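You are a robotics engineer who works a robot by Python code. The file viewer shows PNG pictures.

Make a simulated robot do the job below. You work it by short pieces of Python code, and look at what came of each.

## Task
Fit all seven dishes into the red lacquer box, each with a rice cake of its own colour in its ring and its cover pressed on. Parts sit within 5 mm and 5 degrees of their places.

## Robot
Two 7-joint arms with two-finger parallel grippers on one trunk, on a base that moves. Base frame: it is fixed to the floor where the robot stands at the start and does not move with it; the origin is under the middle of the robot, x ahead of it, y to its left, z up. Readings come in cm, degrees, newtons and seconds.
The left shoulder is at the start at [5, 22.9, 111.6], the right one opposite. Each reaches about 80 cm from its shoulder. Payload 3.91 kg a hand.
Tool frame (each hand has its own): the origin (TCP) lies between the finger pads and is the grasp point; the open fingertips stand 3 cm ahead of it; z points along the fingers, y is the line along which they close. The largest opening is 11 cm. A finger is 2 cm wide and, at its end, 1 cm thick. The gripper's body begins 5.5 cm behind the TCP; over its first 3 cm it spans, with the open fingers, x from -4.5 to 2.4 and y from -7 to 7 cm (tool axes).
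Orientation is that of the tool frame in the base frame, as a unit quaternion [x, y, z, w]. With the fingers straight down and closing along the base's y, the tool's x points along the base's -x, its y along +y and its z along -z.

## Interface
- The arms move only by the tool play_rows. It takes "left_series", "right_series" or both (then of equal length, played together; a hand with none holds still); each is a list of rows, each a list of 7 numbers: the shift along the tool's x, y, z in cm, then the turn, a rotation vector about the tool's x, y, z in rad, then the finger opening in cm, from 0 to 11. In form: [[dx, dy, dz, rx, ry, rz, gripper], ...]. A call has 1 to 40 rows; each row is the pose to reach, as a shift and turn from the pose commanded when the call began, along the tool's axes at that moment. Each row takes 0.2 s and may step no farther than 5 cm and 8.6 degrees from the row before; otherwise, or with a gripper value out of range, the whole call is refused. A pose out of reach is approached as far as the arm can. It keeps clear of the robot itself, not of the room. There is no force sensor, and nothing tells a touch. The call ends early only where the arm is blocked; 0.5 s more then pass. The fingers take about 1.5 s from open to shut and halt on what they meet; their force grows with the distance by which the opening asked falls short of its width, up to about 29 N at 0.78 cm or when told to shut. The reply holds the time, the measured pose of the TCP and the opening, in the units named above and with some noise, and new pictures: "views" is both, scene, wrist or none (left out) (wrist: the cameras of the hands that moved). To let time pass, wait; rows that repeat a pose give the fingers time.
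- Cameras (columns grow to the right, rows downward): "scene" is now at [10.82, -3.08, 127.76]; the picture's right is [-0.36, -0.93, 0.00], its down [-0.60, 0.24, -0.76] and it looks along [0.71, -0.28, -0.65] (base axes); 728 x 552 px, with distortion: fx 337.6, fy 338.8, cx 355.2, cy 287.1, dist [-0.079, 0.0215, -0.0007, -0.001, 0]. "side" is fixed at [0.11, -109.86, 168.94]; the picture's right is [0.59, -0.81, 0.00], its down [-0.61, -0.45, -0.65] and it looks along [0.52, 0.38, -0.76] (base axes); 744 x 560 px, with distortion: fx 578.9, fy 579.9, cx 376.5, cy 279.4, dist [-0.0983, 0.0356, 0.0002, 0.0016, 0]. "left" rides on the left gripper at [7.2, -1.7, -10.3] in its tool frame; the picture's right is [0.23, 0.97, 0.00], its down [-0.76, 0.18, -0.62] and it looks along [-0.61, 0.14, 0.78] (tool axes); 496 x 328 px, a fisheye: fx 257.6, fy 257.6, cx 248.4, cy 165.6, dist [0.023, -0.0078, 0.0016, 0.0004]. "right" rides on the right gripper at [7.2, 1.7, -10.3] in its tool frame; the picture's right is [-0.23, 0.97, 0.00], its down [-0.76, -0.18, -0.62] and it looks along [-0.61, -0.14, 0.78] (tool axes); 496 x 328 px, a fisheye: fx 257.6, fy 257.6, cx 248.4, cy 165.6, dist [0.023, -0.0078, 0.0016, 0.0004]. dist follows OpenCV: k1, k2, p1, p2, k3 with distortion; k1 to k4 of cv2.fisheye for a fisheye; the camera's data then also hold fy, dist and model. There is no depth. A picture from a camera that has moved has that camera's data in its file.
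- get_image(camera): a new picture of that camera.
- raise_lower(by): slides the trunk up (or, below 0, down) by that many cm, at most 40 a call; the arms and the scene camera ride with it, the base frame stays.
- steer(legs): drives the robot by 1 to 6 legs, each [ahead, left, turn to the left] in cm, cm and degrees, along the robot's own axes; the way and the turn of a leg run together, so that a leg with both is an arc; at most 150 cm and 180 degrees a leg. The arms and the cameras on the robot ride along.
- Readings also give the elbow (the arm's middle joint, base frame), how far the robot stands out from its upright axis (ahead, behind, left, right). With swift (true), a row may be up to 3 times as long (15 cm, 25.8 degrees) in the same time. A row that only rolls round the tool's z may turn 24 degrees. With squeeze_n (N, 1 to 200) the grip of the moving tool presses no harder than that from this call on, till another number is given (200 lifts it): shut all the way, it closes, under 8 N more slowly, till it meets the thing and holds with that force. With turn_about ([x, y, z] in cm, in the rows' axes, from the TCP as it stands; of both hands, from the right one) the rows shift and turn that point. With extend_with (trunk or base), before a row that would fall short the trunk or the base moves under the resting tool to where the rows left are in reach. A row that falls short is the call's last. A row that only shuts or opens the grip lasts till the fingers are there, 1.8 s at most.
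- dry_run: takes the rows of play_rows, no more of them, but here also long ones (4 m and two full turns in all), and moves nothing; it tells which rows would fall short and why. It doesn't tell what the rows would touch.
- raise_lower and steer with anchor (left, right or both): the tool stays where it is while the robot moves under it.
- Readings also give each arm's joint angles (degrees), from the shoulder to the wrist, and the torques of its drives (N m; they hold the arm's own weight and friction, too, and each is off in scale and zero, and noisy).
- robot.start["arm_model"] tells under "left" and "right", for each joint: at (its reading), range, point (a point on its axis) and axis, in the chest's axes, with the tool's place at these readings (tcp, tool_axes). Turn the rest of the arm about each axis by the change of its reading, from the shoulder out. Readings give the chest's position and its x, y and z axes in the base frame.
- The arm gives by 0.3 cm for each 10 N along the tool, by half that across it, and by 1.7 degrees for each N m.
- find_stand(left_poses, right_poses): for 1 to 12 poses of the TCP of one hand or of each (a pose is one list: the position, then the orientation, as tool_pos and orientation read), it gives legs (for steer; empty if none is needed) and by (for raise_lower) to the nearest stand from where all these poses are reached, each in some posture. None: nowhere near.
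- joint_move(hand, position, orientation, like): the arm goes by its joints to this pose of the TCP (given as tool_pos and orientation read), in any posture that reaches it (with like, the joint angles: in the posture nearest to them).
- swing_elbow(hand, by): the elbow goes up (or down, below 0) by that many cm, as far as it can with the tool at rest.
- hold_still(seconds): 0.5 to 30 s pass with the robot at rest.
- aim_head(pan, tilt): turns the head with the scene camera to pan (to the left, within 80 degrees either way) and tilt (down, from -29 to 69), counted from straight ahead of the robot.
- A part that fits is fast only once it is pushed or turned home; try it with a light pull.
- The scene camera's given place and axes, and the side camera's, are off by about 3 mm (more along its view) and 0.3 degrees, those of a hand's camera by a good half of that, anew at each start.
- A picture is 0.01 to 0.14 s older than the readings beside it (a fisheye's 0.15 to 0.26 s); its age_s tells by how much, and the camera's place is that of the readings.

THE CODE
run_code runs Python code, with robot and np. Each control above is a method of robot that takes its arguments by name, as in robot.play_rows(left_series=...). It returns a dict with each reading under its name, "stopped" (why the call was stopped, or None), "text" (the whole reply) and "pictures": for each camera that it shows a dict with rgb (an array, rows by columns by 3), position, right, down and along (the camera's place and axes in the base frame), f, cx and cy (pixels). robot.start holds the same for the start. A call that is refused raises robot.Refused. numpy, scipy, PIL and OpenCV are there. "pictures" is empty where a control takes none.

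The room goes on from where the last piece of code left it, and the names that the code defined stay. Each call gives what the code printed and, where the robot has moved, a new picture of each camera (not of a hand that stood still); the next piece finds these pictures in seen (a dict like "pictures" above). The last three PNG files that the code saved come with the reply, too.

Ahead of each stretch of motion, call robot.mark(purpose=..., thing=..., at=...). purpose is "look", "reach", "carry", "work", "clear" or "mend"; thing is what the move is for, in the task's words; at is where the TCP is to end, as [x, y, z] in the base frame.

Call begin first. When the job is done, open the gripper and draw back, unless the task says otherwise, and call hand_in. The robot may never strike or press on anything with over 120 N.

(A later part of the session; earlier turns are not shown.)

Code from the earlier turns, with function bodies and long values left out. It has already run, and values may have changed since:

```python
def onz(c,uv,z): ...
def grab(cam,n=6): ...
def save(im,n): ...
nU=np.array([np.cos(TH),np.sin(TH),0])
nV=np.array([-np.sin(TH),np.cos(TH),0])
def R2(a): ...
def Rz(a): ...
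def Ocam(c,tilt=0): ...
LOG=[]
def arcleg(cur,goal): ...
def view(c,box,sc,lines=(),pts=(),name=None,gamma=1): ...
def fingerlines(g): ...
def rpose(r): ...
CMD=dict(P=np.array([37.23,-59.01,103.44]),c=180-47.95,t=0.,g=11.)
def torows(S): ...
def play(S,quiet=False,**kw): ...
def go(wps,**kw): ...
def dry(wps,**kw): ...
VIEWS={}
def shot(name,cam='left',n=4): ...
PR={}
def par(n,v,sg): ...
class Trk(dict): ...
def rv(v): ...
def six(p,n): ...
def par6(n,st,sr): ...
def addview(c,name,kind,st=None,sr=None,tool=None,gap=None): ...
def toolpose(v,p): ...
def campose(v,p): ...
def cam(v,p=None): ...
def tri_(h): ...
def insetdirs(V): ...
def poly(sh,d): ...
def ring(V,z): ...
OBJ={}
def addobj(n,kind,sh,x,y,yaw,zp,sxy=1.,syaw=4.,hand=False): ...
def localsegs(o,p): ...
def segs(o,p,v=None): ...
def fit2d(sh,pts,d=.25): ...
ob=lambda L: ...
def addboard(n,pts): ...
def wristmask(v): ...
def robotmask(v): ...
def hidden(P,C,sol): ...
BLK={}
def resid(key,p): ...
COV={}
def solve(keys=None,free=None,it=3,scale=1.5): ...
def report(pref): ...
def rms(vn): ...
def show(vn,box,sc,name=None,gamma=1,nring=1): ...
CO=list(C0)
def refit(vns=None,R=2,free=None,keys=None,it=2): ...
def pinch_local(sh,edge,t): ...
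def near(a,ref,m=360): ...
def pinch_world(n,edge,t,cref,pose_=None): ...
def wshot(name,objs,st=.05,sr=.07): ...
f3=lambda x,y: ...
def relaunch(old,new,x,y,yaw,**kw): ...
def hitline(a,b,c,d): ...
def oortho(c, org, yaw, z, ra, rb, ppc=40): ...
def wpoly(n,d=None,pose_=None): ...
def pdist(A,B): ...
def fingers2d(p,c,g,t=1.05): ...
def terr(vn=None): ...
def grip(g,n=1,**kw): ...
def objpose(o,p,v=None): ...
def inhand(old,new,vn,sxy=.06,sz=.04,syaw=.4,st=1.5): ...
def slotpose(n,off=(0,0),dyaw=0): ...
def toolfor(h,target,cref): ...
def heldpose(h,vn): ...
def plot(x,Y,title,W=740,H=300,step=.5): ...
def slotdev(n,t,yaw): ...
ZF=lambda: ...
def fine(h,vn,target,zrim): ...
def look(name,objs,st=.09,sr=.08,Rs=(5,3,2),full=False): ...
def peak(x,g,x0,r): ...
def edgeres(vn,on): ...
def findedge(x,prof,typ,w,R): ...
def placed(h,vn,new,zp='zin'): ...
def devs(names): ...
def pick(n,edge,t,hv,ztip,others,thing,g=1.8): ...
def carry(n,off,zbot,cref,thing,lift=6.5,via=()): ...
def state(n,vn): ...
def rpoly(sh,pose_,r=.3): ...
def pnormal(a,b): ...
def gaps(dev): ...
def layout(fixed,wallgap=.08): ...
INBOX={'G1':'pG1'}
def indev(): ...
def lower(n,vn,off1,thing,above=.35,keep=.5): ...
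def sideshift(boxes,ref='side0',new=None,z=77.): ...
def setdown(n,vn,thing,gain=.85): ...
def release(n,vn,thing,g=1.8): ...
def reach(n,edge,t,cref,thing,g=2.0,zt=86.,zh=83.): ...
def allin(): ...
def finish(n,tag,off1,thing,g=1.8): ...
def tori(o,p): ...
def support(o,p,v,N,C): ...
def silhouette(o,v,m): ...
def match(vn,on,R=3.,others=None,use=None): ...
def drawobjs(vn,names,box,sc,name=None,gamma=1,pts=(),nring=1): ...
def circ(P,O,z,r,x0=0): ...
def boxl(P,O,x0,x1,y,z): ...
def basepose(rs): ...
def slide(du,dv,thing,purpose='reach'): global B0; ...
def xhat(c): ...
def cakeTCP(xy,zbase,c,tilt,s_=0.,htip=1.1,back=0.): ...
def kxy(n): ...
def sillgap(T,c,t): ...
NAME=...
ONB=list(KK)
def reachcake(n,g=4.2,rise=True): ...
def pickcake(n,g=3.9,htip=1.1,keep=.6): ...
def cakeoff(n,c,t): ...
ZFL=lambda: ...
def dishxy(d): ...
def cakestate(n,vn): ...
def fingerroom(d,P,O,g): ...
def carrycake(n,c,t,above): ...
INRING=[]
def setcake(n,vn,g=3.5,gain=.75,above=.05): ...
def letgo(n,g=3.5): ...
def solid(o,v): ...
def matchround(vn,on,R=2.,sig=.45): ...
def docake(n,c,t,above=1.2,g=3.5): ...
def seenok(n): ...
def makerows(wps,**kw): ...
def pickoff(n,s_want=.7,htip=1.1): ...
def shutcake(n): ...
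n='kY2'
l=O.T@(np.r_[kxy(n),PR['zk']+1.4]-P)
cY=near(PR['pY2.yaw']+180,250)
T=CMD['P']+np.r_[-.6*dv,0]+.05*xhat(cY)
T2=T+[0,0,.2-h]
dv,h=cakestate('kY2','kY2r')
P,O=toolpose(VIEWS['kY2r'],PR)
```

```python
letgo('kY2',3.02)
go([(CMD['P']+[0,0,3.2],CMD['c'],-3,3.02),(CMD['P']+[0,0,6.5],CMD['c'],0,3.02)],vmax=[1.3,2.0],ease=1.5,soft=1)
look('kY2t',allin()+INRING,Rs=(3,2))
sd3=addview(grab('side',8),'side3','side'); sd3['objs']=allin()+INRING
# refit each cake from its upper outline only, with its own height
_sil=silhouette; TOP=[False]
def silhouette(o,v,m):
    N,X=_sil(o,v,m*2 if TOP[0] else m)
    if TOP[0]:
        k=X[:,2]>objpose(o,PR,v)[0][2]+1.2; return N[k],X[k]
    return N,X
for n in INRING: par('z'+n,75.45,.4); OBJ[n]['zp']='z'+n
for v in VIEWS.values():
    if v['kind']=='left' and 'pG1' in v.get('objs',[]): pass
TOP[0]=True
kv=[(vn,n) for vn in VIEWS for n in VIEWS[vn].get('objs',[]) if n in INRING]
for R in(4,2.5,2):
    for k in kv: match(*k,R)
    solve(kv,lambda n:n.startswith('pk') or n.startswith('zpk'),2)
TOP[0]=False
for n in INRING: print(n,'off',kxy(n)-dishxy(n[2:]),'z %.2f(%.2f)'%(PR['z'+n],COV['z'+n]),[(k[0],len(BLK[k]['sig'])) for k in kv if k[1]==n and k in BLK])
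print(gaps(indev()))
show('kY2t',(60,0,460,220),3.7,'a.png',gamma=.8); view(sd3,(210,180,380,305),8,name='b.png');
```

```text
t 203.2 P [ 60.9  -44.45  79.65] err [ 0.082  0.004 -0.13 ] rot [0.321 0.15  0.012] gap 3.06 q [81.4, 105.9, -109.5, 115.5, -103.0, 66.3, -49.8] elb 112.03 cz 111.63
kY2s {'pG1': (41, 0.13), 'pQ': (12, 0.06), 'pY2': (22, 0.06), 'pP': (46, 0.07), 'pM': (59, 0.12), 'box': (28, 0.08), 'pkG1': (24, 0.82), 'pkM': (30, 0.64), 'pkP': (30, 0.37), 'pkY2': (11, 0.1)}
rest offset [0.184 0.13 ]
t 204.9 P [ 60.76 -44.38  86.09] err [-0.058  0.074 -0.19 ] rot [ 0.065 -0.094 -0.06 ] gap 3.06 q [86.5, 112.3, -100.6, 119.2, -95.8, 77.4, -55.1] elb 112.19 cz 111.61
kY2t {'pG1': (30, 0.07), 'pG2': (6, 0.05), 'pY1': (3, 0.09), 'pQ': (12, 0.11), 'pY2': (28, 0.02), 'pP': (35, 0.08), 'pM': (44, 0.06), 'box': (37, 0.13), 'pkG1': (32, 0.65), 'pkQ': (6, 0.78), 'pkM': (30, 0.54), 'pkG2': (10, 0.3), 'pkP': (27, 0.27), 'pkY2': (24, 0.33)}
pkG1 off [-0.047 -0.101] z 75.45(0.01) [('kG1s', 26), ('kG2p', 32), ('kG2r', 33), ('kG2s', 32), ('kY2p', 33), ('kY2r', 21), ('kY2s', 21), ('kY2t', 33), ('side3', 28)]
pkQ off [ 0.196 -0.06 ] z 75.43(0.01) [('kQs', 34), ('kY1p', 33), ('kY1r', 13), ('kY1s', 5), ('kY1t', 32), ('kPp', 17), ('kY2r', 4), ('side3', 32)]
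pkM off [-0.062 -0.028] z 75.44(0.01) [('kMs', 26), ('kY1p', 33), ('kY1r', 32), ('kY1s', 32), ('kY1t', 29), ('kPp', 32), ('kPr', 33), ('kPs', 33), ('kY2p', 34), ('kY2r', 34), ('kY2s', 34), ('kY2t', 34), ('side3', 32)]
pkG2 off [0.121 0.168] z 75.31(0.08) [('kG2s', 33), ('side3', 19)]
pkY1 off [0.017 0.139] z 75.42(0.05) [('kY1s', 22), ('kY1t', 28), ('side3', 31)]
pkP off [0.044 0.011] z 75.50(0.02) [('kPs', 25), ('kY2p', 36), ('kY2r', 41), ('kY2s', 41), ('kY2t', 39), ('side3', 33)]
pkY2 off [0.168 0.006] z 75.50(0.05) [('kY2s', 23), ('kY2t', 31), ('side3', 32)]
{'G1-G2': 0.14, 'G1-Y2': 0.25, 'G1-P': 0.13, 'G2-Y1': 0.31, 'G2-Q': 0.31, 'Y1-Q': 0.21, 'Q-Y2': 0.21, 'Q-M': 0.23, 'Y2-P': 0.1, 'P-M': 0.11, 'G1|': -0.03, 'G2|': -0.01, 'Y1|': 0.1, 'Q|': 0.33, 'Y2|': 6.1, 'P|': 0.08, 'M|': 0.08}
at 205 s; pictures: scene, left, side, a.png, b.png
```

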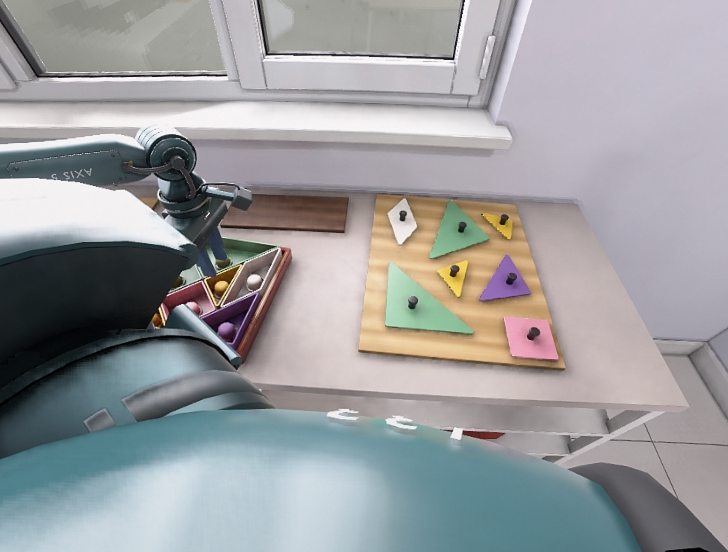

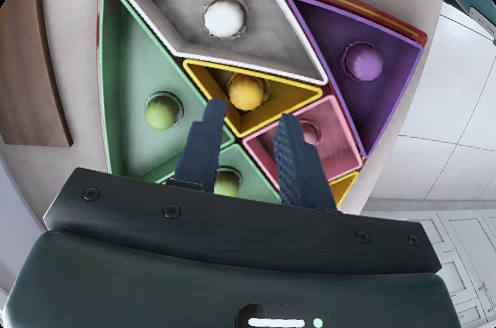

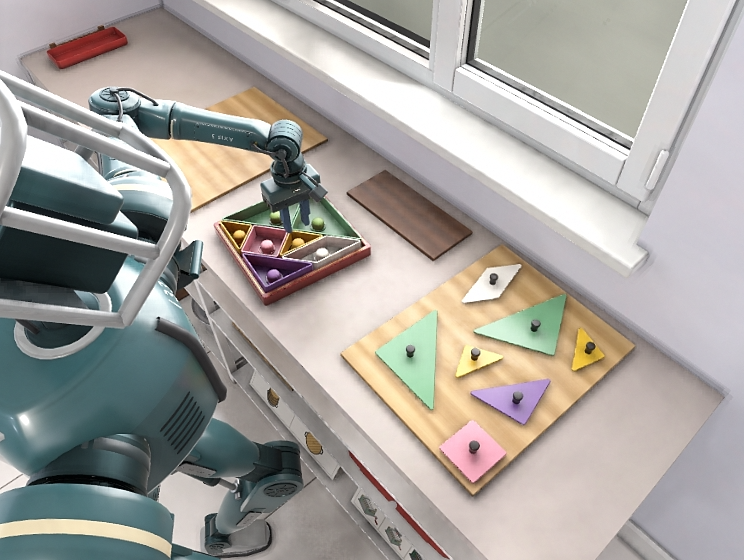

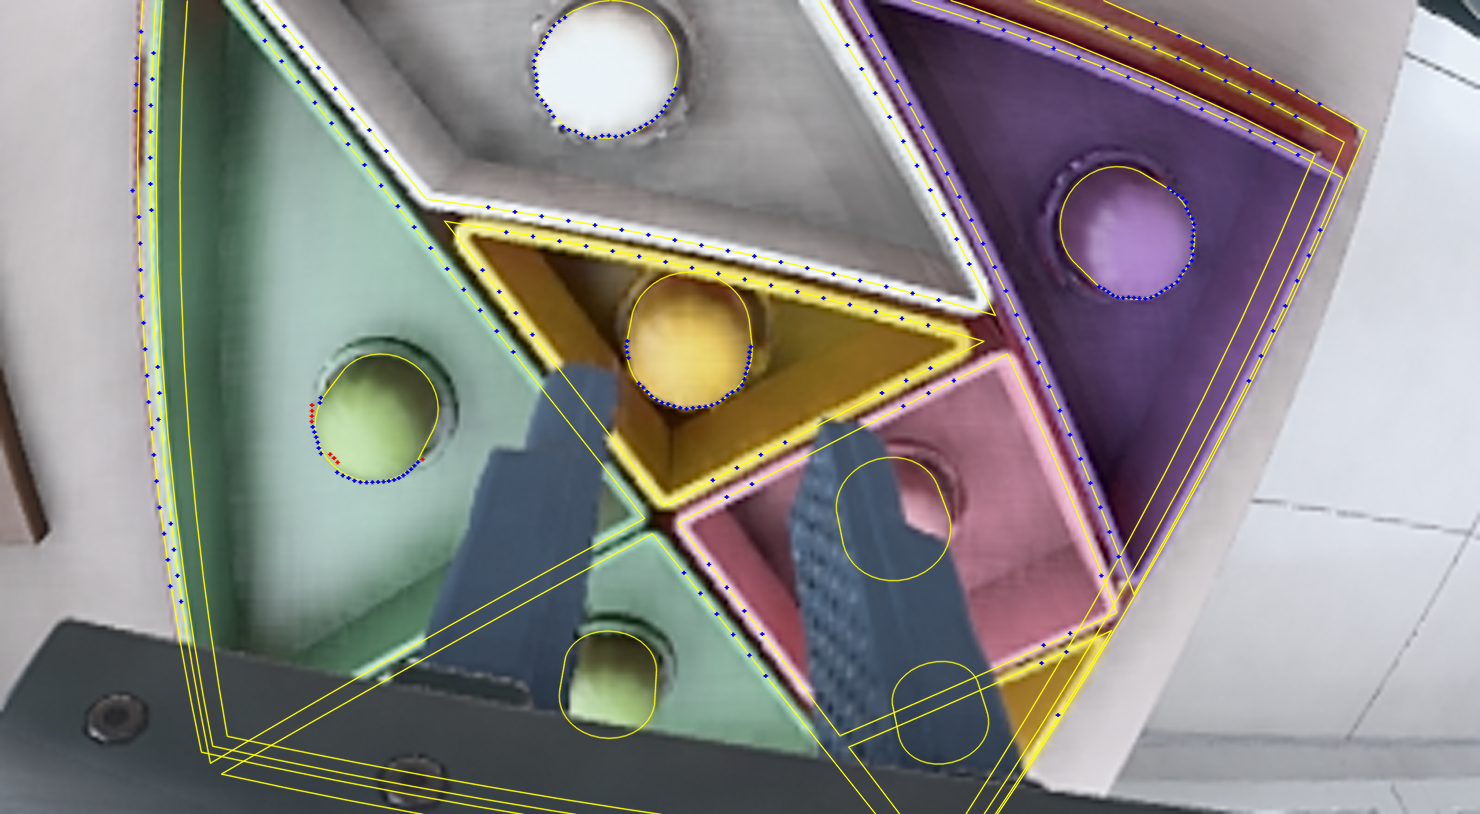

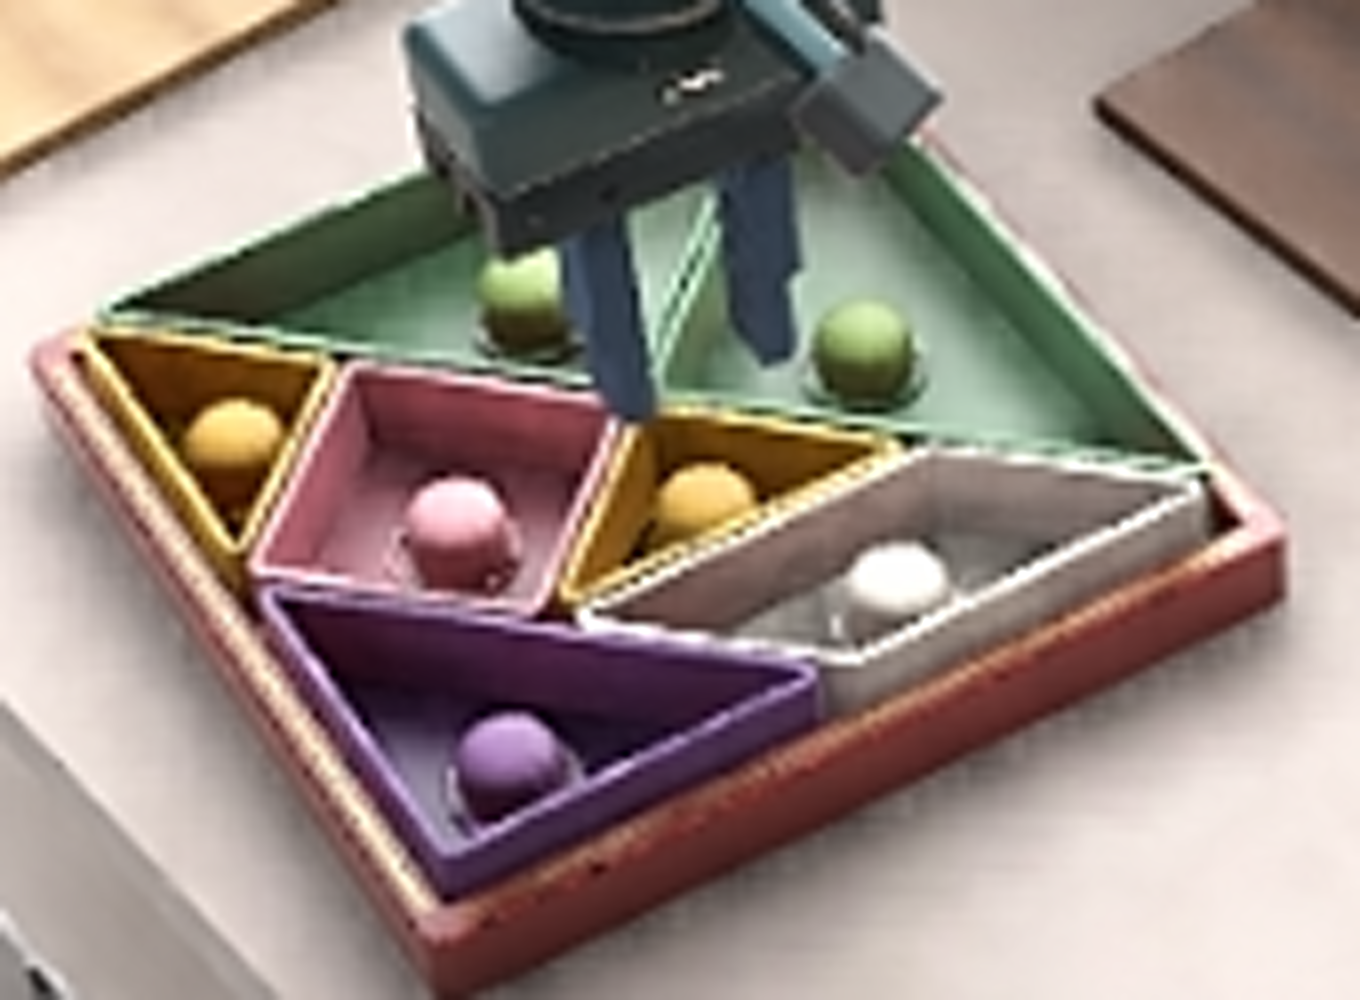

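```python
VIEWS['kG1h']['objs']=VIEWS['kG1h']['objs']+['cP','bC']
for R in(4,2.5):
    for vn in('cov0','sc4'):
        for on in VIEWS[vn]['objs']: match(vn,on,R)
    for on in('cP','bC'): match('kG1h',on,R)
    solve([k for k in BLK if k[1] in CO+['bC'] or k[0] in('cov0','sc4','kG1h')],lambda n:n[0]=='c' or n.startswith(('v_cov0','v_sc4','zcov','bC')),2)
report(CO+['zcov','cL','cM','cS','cQ','cP','v_cov0']); print(rms('cov0'))
def knoblines(o,v=None,rs=.55,rh=.75,h0=1.75,h1=2.25):
    t,R=objpose(OBJ[o],PR,v); return [circ(t,R,0,rs),circ(t,R,h0,rh),circ(t,R,h1,rh)]
a=view(cam('kG1h'),(10,35,80,105),10,knoblines('cP'),gamma=.6); b=view(cam('cov0'),(35,15,105,85),10,knoblines('cY2'),gamma=.6)
c=view(cam('cov0'),(125,75,195,145),10,knoblines('cG1'),gamma=.6); d=view(cam('sc4'),(398,286,426,314),25,knoblines('cG1'),gamma=.6)
save(np.vstack([np.hstack([a,b]),np.hstack([c,d])]),'a.png')
show('cov0',(0,0,300,190),5,'b.png');
```

```text
cG1.x=52.78(0.03)  cG1.y=-79.28(0.02)  cG1.yaw=120.94(0.14)
cG2.x=72.33(0.05)  cG2.y=-95.83(0.03)  cG2.yaw=-119.01(0.24)
cM=0.13(0.03)  cM.x=55.92(0.05)  cM.y=-100.47(0.04)  cM.yaw=-134.03(0.42)
cY2.x=59.46(0.04)  cY2.y=-89.63(0.03)  cY2.yaw=61.12(0.48)
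cY1.x=73.76(0.07)  cY1.y=-106.84(0.05)  cY1.yaw=-74.30(0.95)
cQ=0.08(0.02)  cQ.x=43.11(0.03)  cQ.y=-98.92(0.03)  cQ.yaw=-104.12(0.55)
cP=0.09(0.01)  cP.x=77.98(0.03)  cP.y=-83.23(0.02)  cP.yaw=0.80(0.18)
zcov=75.57(0.02)
cL=0.13(0.01)
cM=0.13(0.03)  cM.x=55.92(0.05)  cM.y=-100.47(0.04)  cM.yaw=-134.03(0.42)
cS=0.10(0.02)
cQ=0.08(0.02)  cQ.x=43.11(0.03)  cQ.y=-98.92(0.03)  cQ.yaw=-104.12(0.55)
cP=0.09(0.01)  cP.x=77.98(0.03)  cP.y=-83.23(0.02)  cP.yaw=0.80(0.18)
v_cov0.x=0.07(0.04)  v_cov0.rx=0.07(0.12)  v_cov0.y=0.08(0.05)  v_cov0.ry=0.04(0.12)  v_cov0.z=0.16(0.06)  v_cov0.rz=0.06(0.08)
{'cG1': (44, 0.15), 'cY2': (21, 0.12), 'cP': (11, 0.16), 'cG2': (16, 0.12), 'bC': (37, 0.15)}
at 205 s; pictures: a.png, b.png
```

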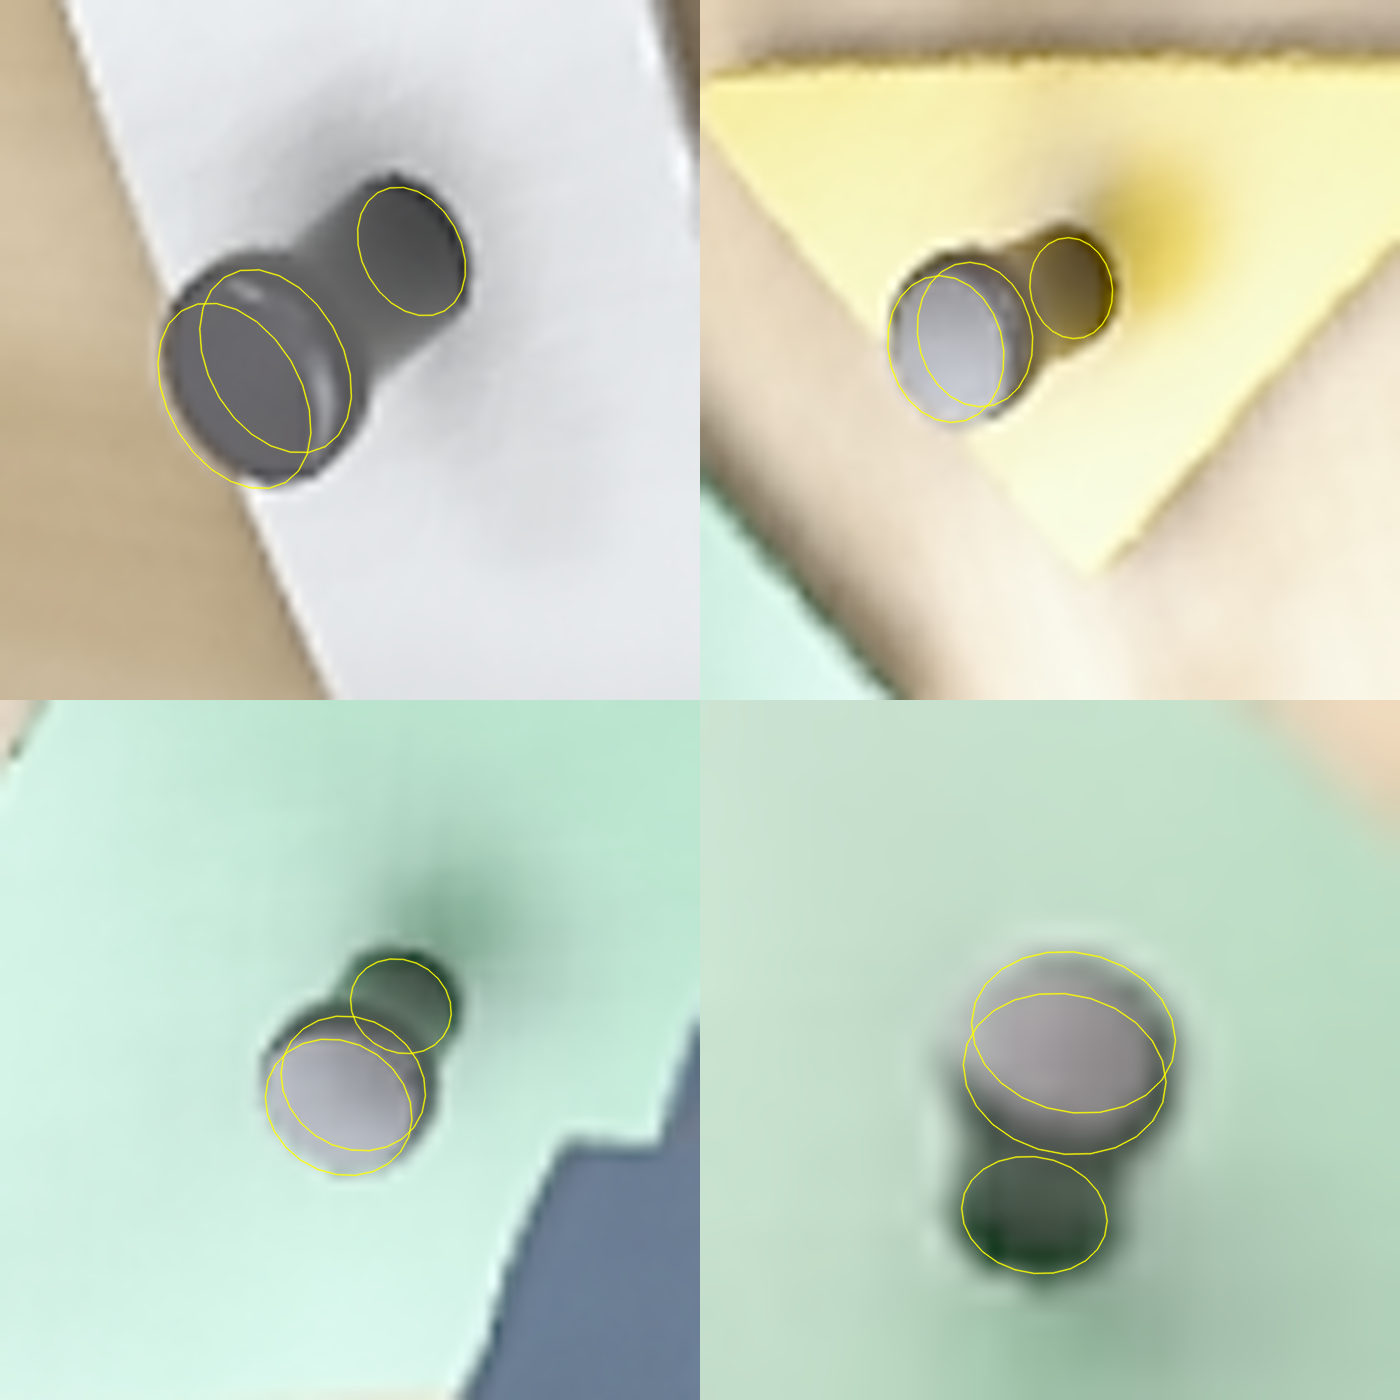

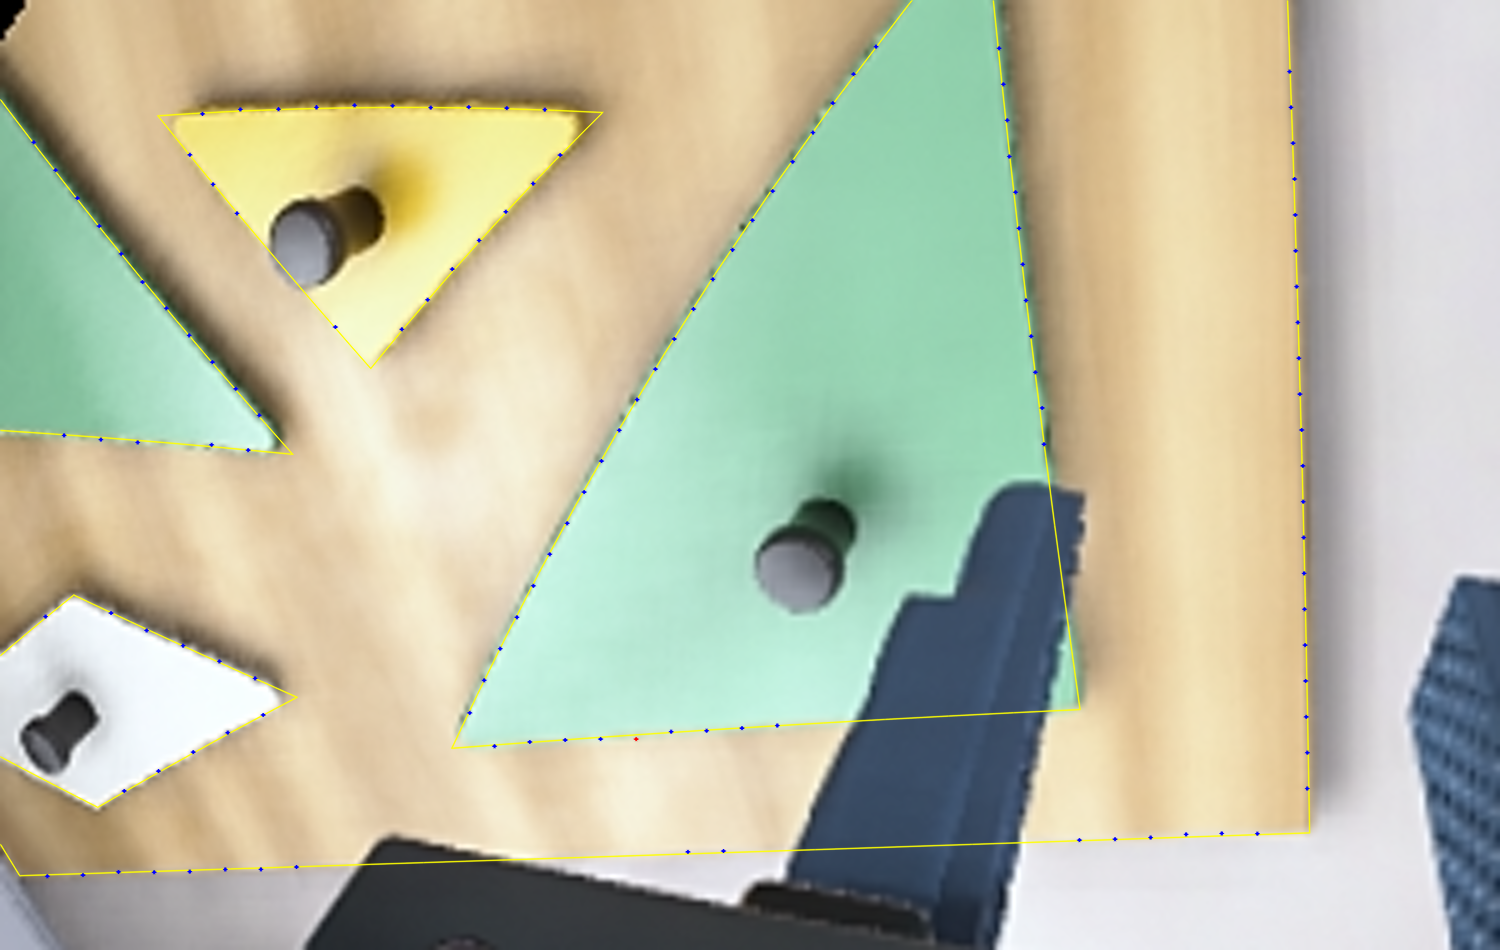

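```python
print(onz(cam('sc1'),[(445,265),(580,312),(700,352)],0))
B0=basepose([r for r in LOG[-60:]]); print(B0,B0[:2]@nU[:2],B0[:2]@nV[:2])
e_before=terr()[0]
assert onz(cam('sc1'),[(580,312)],0)[0][1]<-165
slide(20.1-B0[:2]@nU[:2],-22,'covers (stand at the counter)'); CMD['P']-=e_before*.7
print(B0,B0[:2]@nU[:2])
CC={'M':('cM',226,0),'P':('cP',212,-8),'G1':('cG1',301,0),'G2':('cG2',241,0),'Y2':('cY2',241,0),'Q':('cQ',256,0),'Y1':('cY1',176,-12)}
def knobTCP(n,c,t,back=0.,htip=.3):
    O=Ocam(c,t); head=np.r_[kxy(n),PR['zcov']+1.9]; return head+(1.9-htip-3-back+(-abs(np.tan(np.radians(t)))))*O[:,2]
def dyaw(d,n):
    m={'Q':90,'P':180}.get(d,360); return near(PR[INBOX[d]+'.yaw']-PR[n+'.yaw'],10,m)
for d,(n,c,t) in CC.items():
    T=knobTCP(n,c,t); c2=c+dyaw(d,n); T2=np.r_[dishxy(d),PR['zin']+.3]+Rz(c2-c)@(T-np.r_[kxy(n),PR['zcov']])
    print(d,T,round(c2),'sill',[sillgap(knobTCP(n,c,t,b),c,t) for b in(0,3,6)],'|',dry([(knobTCP(n,c,t,3),c,t,3),(T,c,t,3),(T+[0,0,7],c,t,3),(T2+[0,0,4],c2,t,3),(T2-[0,0,1],c2,t,3)]))
```

```text
[[  27.26  -213.404    0.   ]
 [ -51.092 -197.92     0.   ]
 [-107.52  -188.504    0.   ]]
[  8.708 -52.501 -47.884] 19.28645585084669 -49.60027913834987
time: 207.2
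left_tool_pos: [57.39, -65.85, 86.07]
left_orientation: [-0.573, 0.819, 0.001, 0.002]
left_finger_gap: 3.06
left_joint angles: [86.5, 112.3, -100.6, 119.1, -95.8, 77.4, -55.1]
left_joint torques: [1.2, 1.19, 5.42, 0.05, 0.11, -0.01, -0.05]
left_elbow: [38.81, -42.98, 112.04]
right_tool_pos: [-5.43, -129.13, 106.83]
right_orientation: [0.403, 0.915, 0.0, 0.0]
right_finger_gap: 11.02
right_joint angles: [49.4, 91.2, -19.3, 125.0, -70.9, 113.8, -141.6]
right_joint torques: [4.69, 6.18, 4.03, -1.54, 0.02, -0.01, 0.12]
right_elbow: [-31.76, -122.96, 112.91]
trunk travel left (down, up): [-33.6, 16.7]
robot x, y, heading: [3.66, -81.75, -47.6]
stands out: [33.5, 29.5, 57.8, 60.1]
chest position: [3.64, -82.02, 111.73]
chest axes: [[0.6748, -0.738, 0.0002], [0.738, 0.6748, -0.0004], [0.0002, 0.0004, 1.0]]
head pan, tilt: [40.0, 50.0]
[  3.64  -82.02  -47.561] 20.37748894823404
M [  55.921 -100.472   78.865] 205 sill [17.8, 17.7, 17.7] | every row is in reach
P [ 77.797 -83.347  78.991] 192 sill [1.3, 1.1, 1.1] | every row is in reach
G1 [ 52.778 -79.279  78.865] 340 sill [26.7, 26.6, 26.6] | every row is in reach
G2 [ 72.334 -95.83   78.865] 250 sill [3.3, 3.0, 3.0] | every row is in reach
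Y2 [ 59.46  -89.628  78.865] 250 sill [16.9, 16.9, 16.9] | every row is in reach
Q [ 43.112 -98.916  78.865] 295 sill [31.9, 31.9, 31.9] | every row is in reach
Y1 [  73.423 -106.816   79.043] 230 sill [3.9, 3.9, 4.1] | every row is in reach
at 207 s; pictures: scene, right, left, side
```

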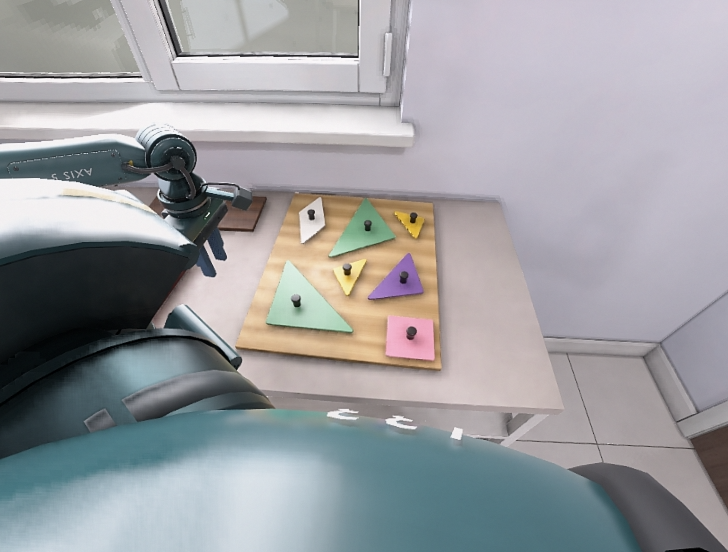

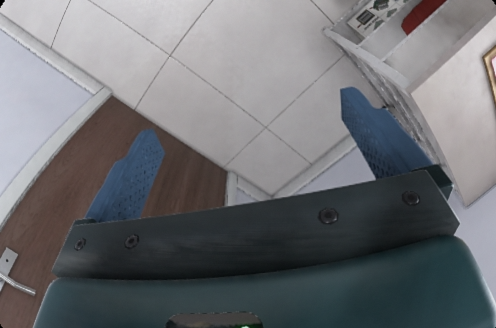

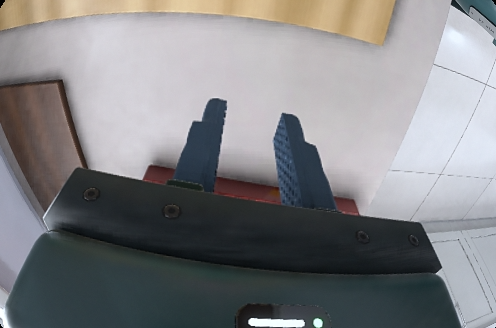

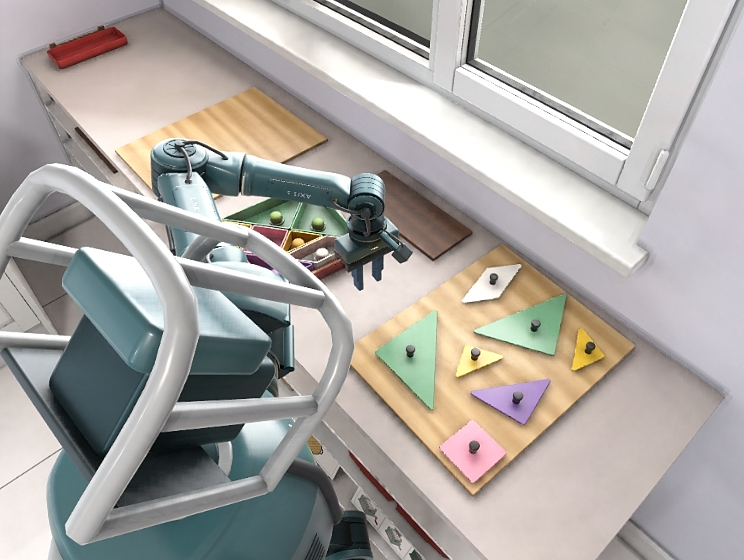

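```python
print(terr())
sc5=addview(grab('scene'),'sc5','scene'); sc5['objs']=CO+['bC']
ONC=list(CO)
CN={'M':'purple cover','P':'white cover','G1':'large green cover','G2':'second large green cover','Y2':'small yellow cover','Y1':'second small yellow cover','Q':'pink cover'}
def reachcover(d,rise=None,g=3.2):
    n,c,t=CC[d]; H=knobTCP(n,c,t,2.7); H2=knobTCP(n,c,t,6.3); P0_=CMD['P'].copy()
    u=P0_-H2; u[2]=0; H2=H2+2*u/np.linalg.norm(u); wps=[];vm=[]
    if rise: wps.append((np.r_[P0_[:2],rise],CMD['c'],CMD['t'],CMD['g'])); vm.append(2.2)
    wps+=[(H2,c,t,g),(H,c,t,g)]; vm+=[4.2,2]
    tx=dry(wps); assert tx.startswith('every'),tx
    robot.mark(purpose='reach',thing=CN[d],at=[float(x) for x in knobTCP(n,c,t)])
    go(wps,vmax=vm,soft=1); old=kxy(n)
    look(n+'h',ONC+['bC'],Rs=(5,3,2)); report([n,'v_'+n+'h']); print('shift',kxy(n)-old)
reachcover('M')
for on in sc5['objs']: match('sc5',on,2.5)
solve([k for k in BLK if k[1] in CO+['bC']],lambda n:n[0]=='c' or n.startswith(('v_cMh','v_sc5','zcov','bC')),2); report(['cM','zcov','coverT']); edgeres('cMh','cM')
show('cMh',(0,0,496,260),3,'a.png'); view(cam('cMh'),(150,10,350,140),7,name='b.png',gamma=.8);
```

```text
(array([-0.041,  0.052, -0.133]), array([ 0.225, -0.122, -0.064]))
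t 210.0 P [  55.65 -100.39   81.2 ] err [-0.271  0.082 -0.365] rot [ 0.256 -0.016  0.051] gap 3.2 q [82.1, 48.7, -99.6, 91.8, -96.0, 74.9, -42.0] elb 108.34 cz 111.58
cMh {'cG1': (16, 0.49), 'cM': (46, 0.32), 'cY1': (17, 0.08), 'cQ': (30, 0.11), 'bC': (70, 0.11)}
cM=0.13(0.03)  cM.x=55.90(0.03)  cM.y=-100.46(0.03)  cM.yaw=-134.16(0.24)
v_cMh.x=0.22(0.03)  v_cMh.rx=0.01(0.07)  v_cMh.y=0.04(0.03)  v_cMh.ry=-0.06(0.06)  v_cMh.z=0.16(0.02)  v_cMh.rz=0.01(0.06)
shift [-0.022  0.016]
cM=0.13(0.01)  cM.x=55.90(0.03)  cM.y=-100.47(0.02)  cM.yaw=-134.20(0.22)
zcov=75.57(0.01)
coverT=0.30(0.10)
cMh cM {0: (19, -0.53), 1: (10, 0.12), 2: (17, -0.02)}
at 210 s; pictures: scene, left, side, a.png, b.png
```

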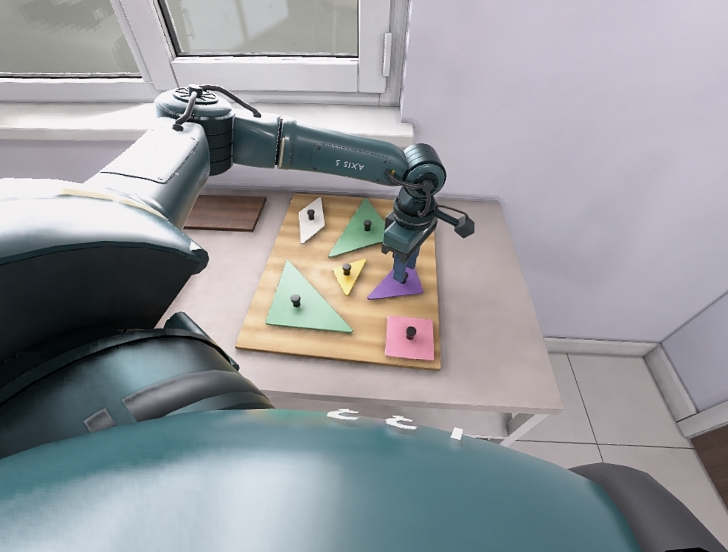

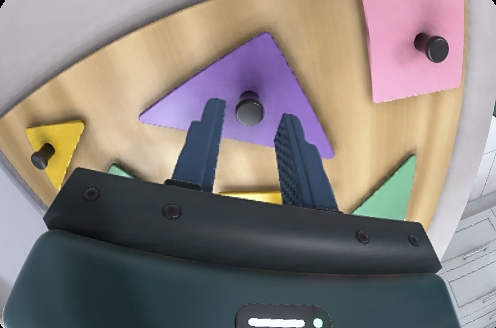

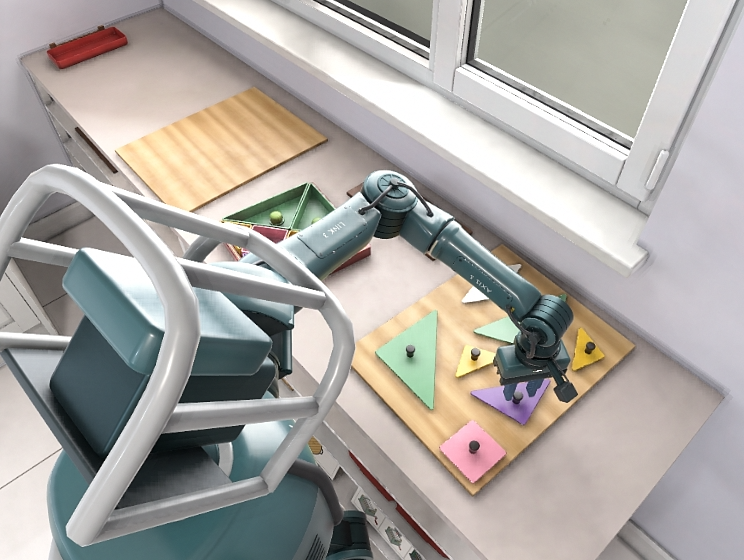

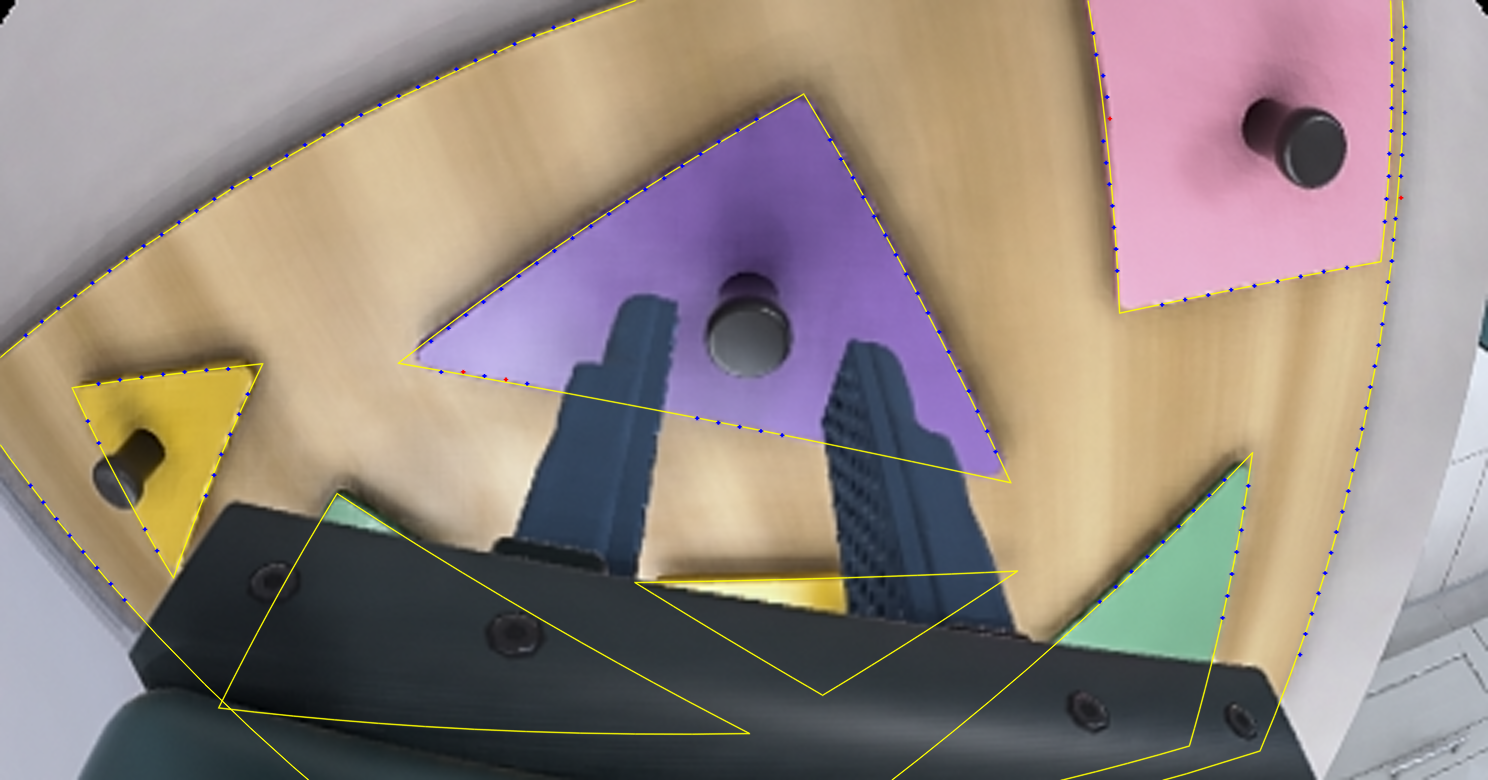

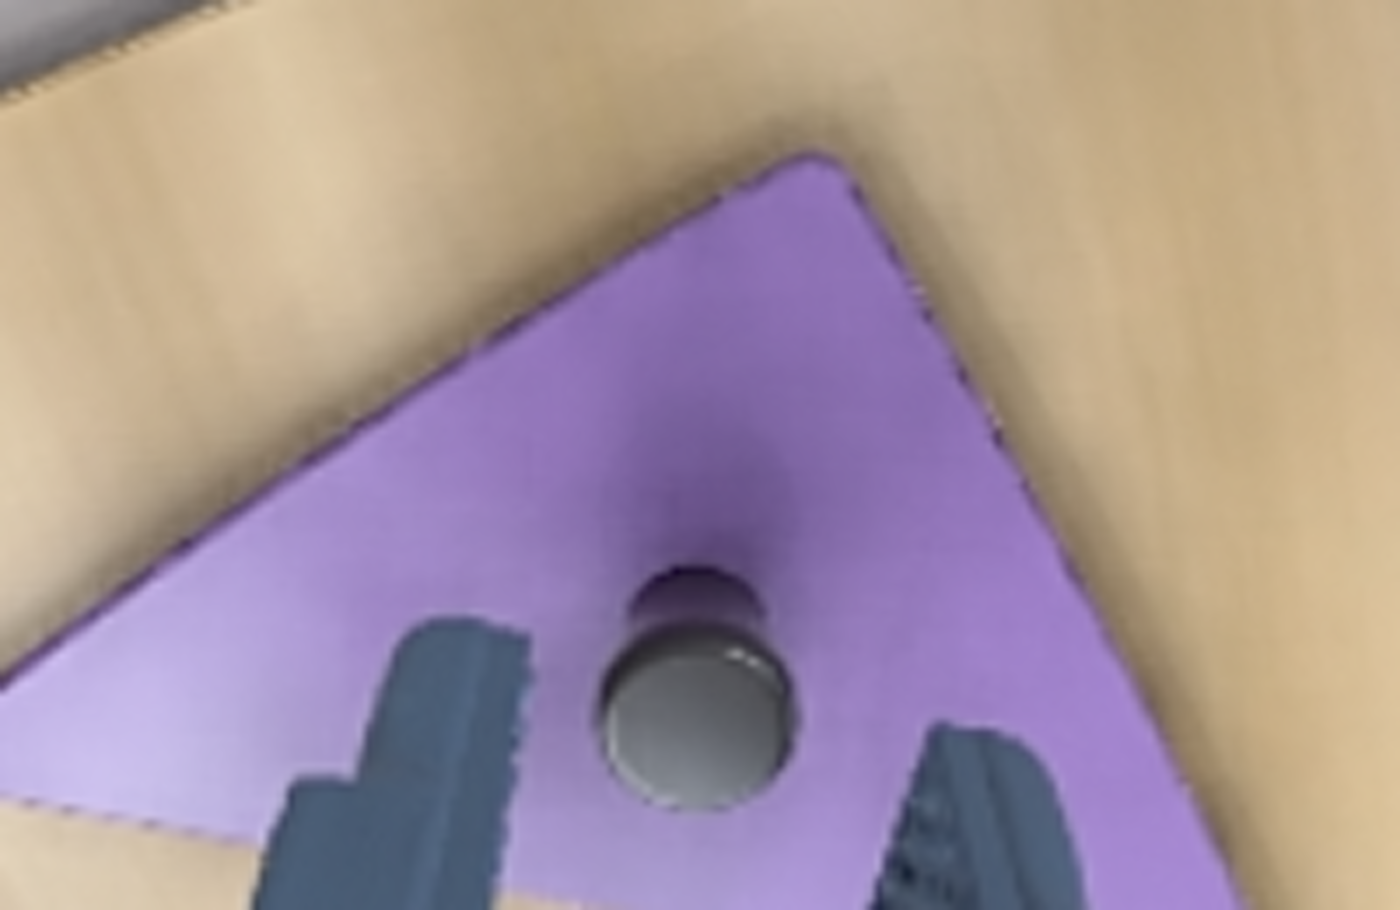

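```python
ims=[]
for vn,on,i,rng in[('cMh','cM',0,(2,8)),('cMh','cM',2,(3,9)),('cMh','cM',1,(7.0,8.6)),('cMh','cQ',0,(2,6)),('cMh','cQ',1,(2,6)),('kG1h','cP',0,(2,6)),('kG1h','cP',3,(2,9)),('cov0','cG1',0,(5,11))]:
    c_=cam(vn); V=wpoly(on,.078); e=V[(i+1)%len(V)]-V[i]; a=np.degrees(np.arctan2(e[1],e[0]))-90
    im,x,b=oortho(c_,V[i],a,PR['zcov'],(-.6,.6),rng,100); l=R2(-a)@(c_['position'][:2]-V[i])
    ims.append(plot(x,im.mean(0),'%s %s e%d slope %.2f'%(vn,on,i,l[0]/(c_['position'][2]-PR['zcov'])),H=240,step=.1))
save(np.vstack([np.hstack(ims[i:i+2]) for i in(0,2,4,6)]),'a.png')
```

```text
at 210 s; pictures: a.png
```

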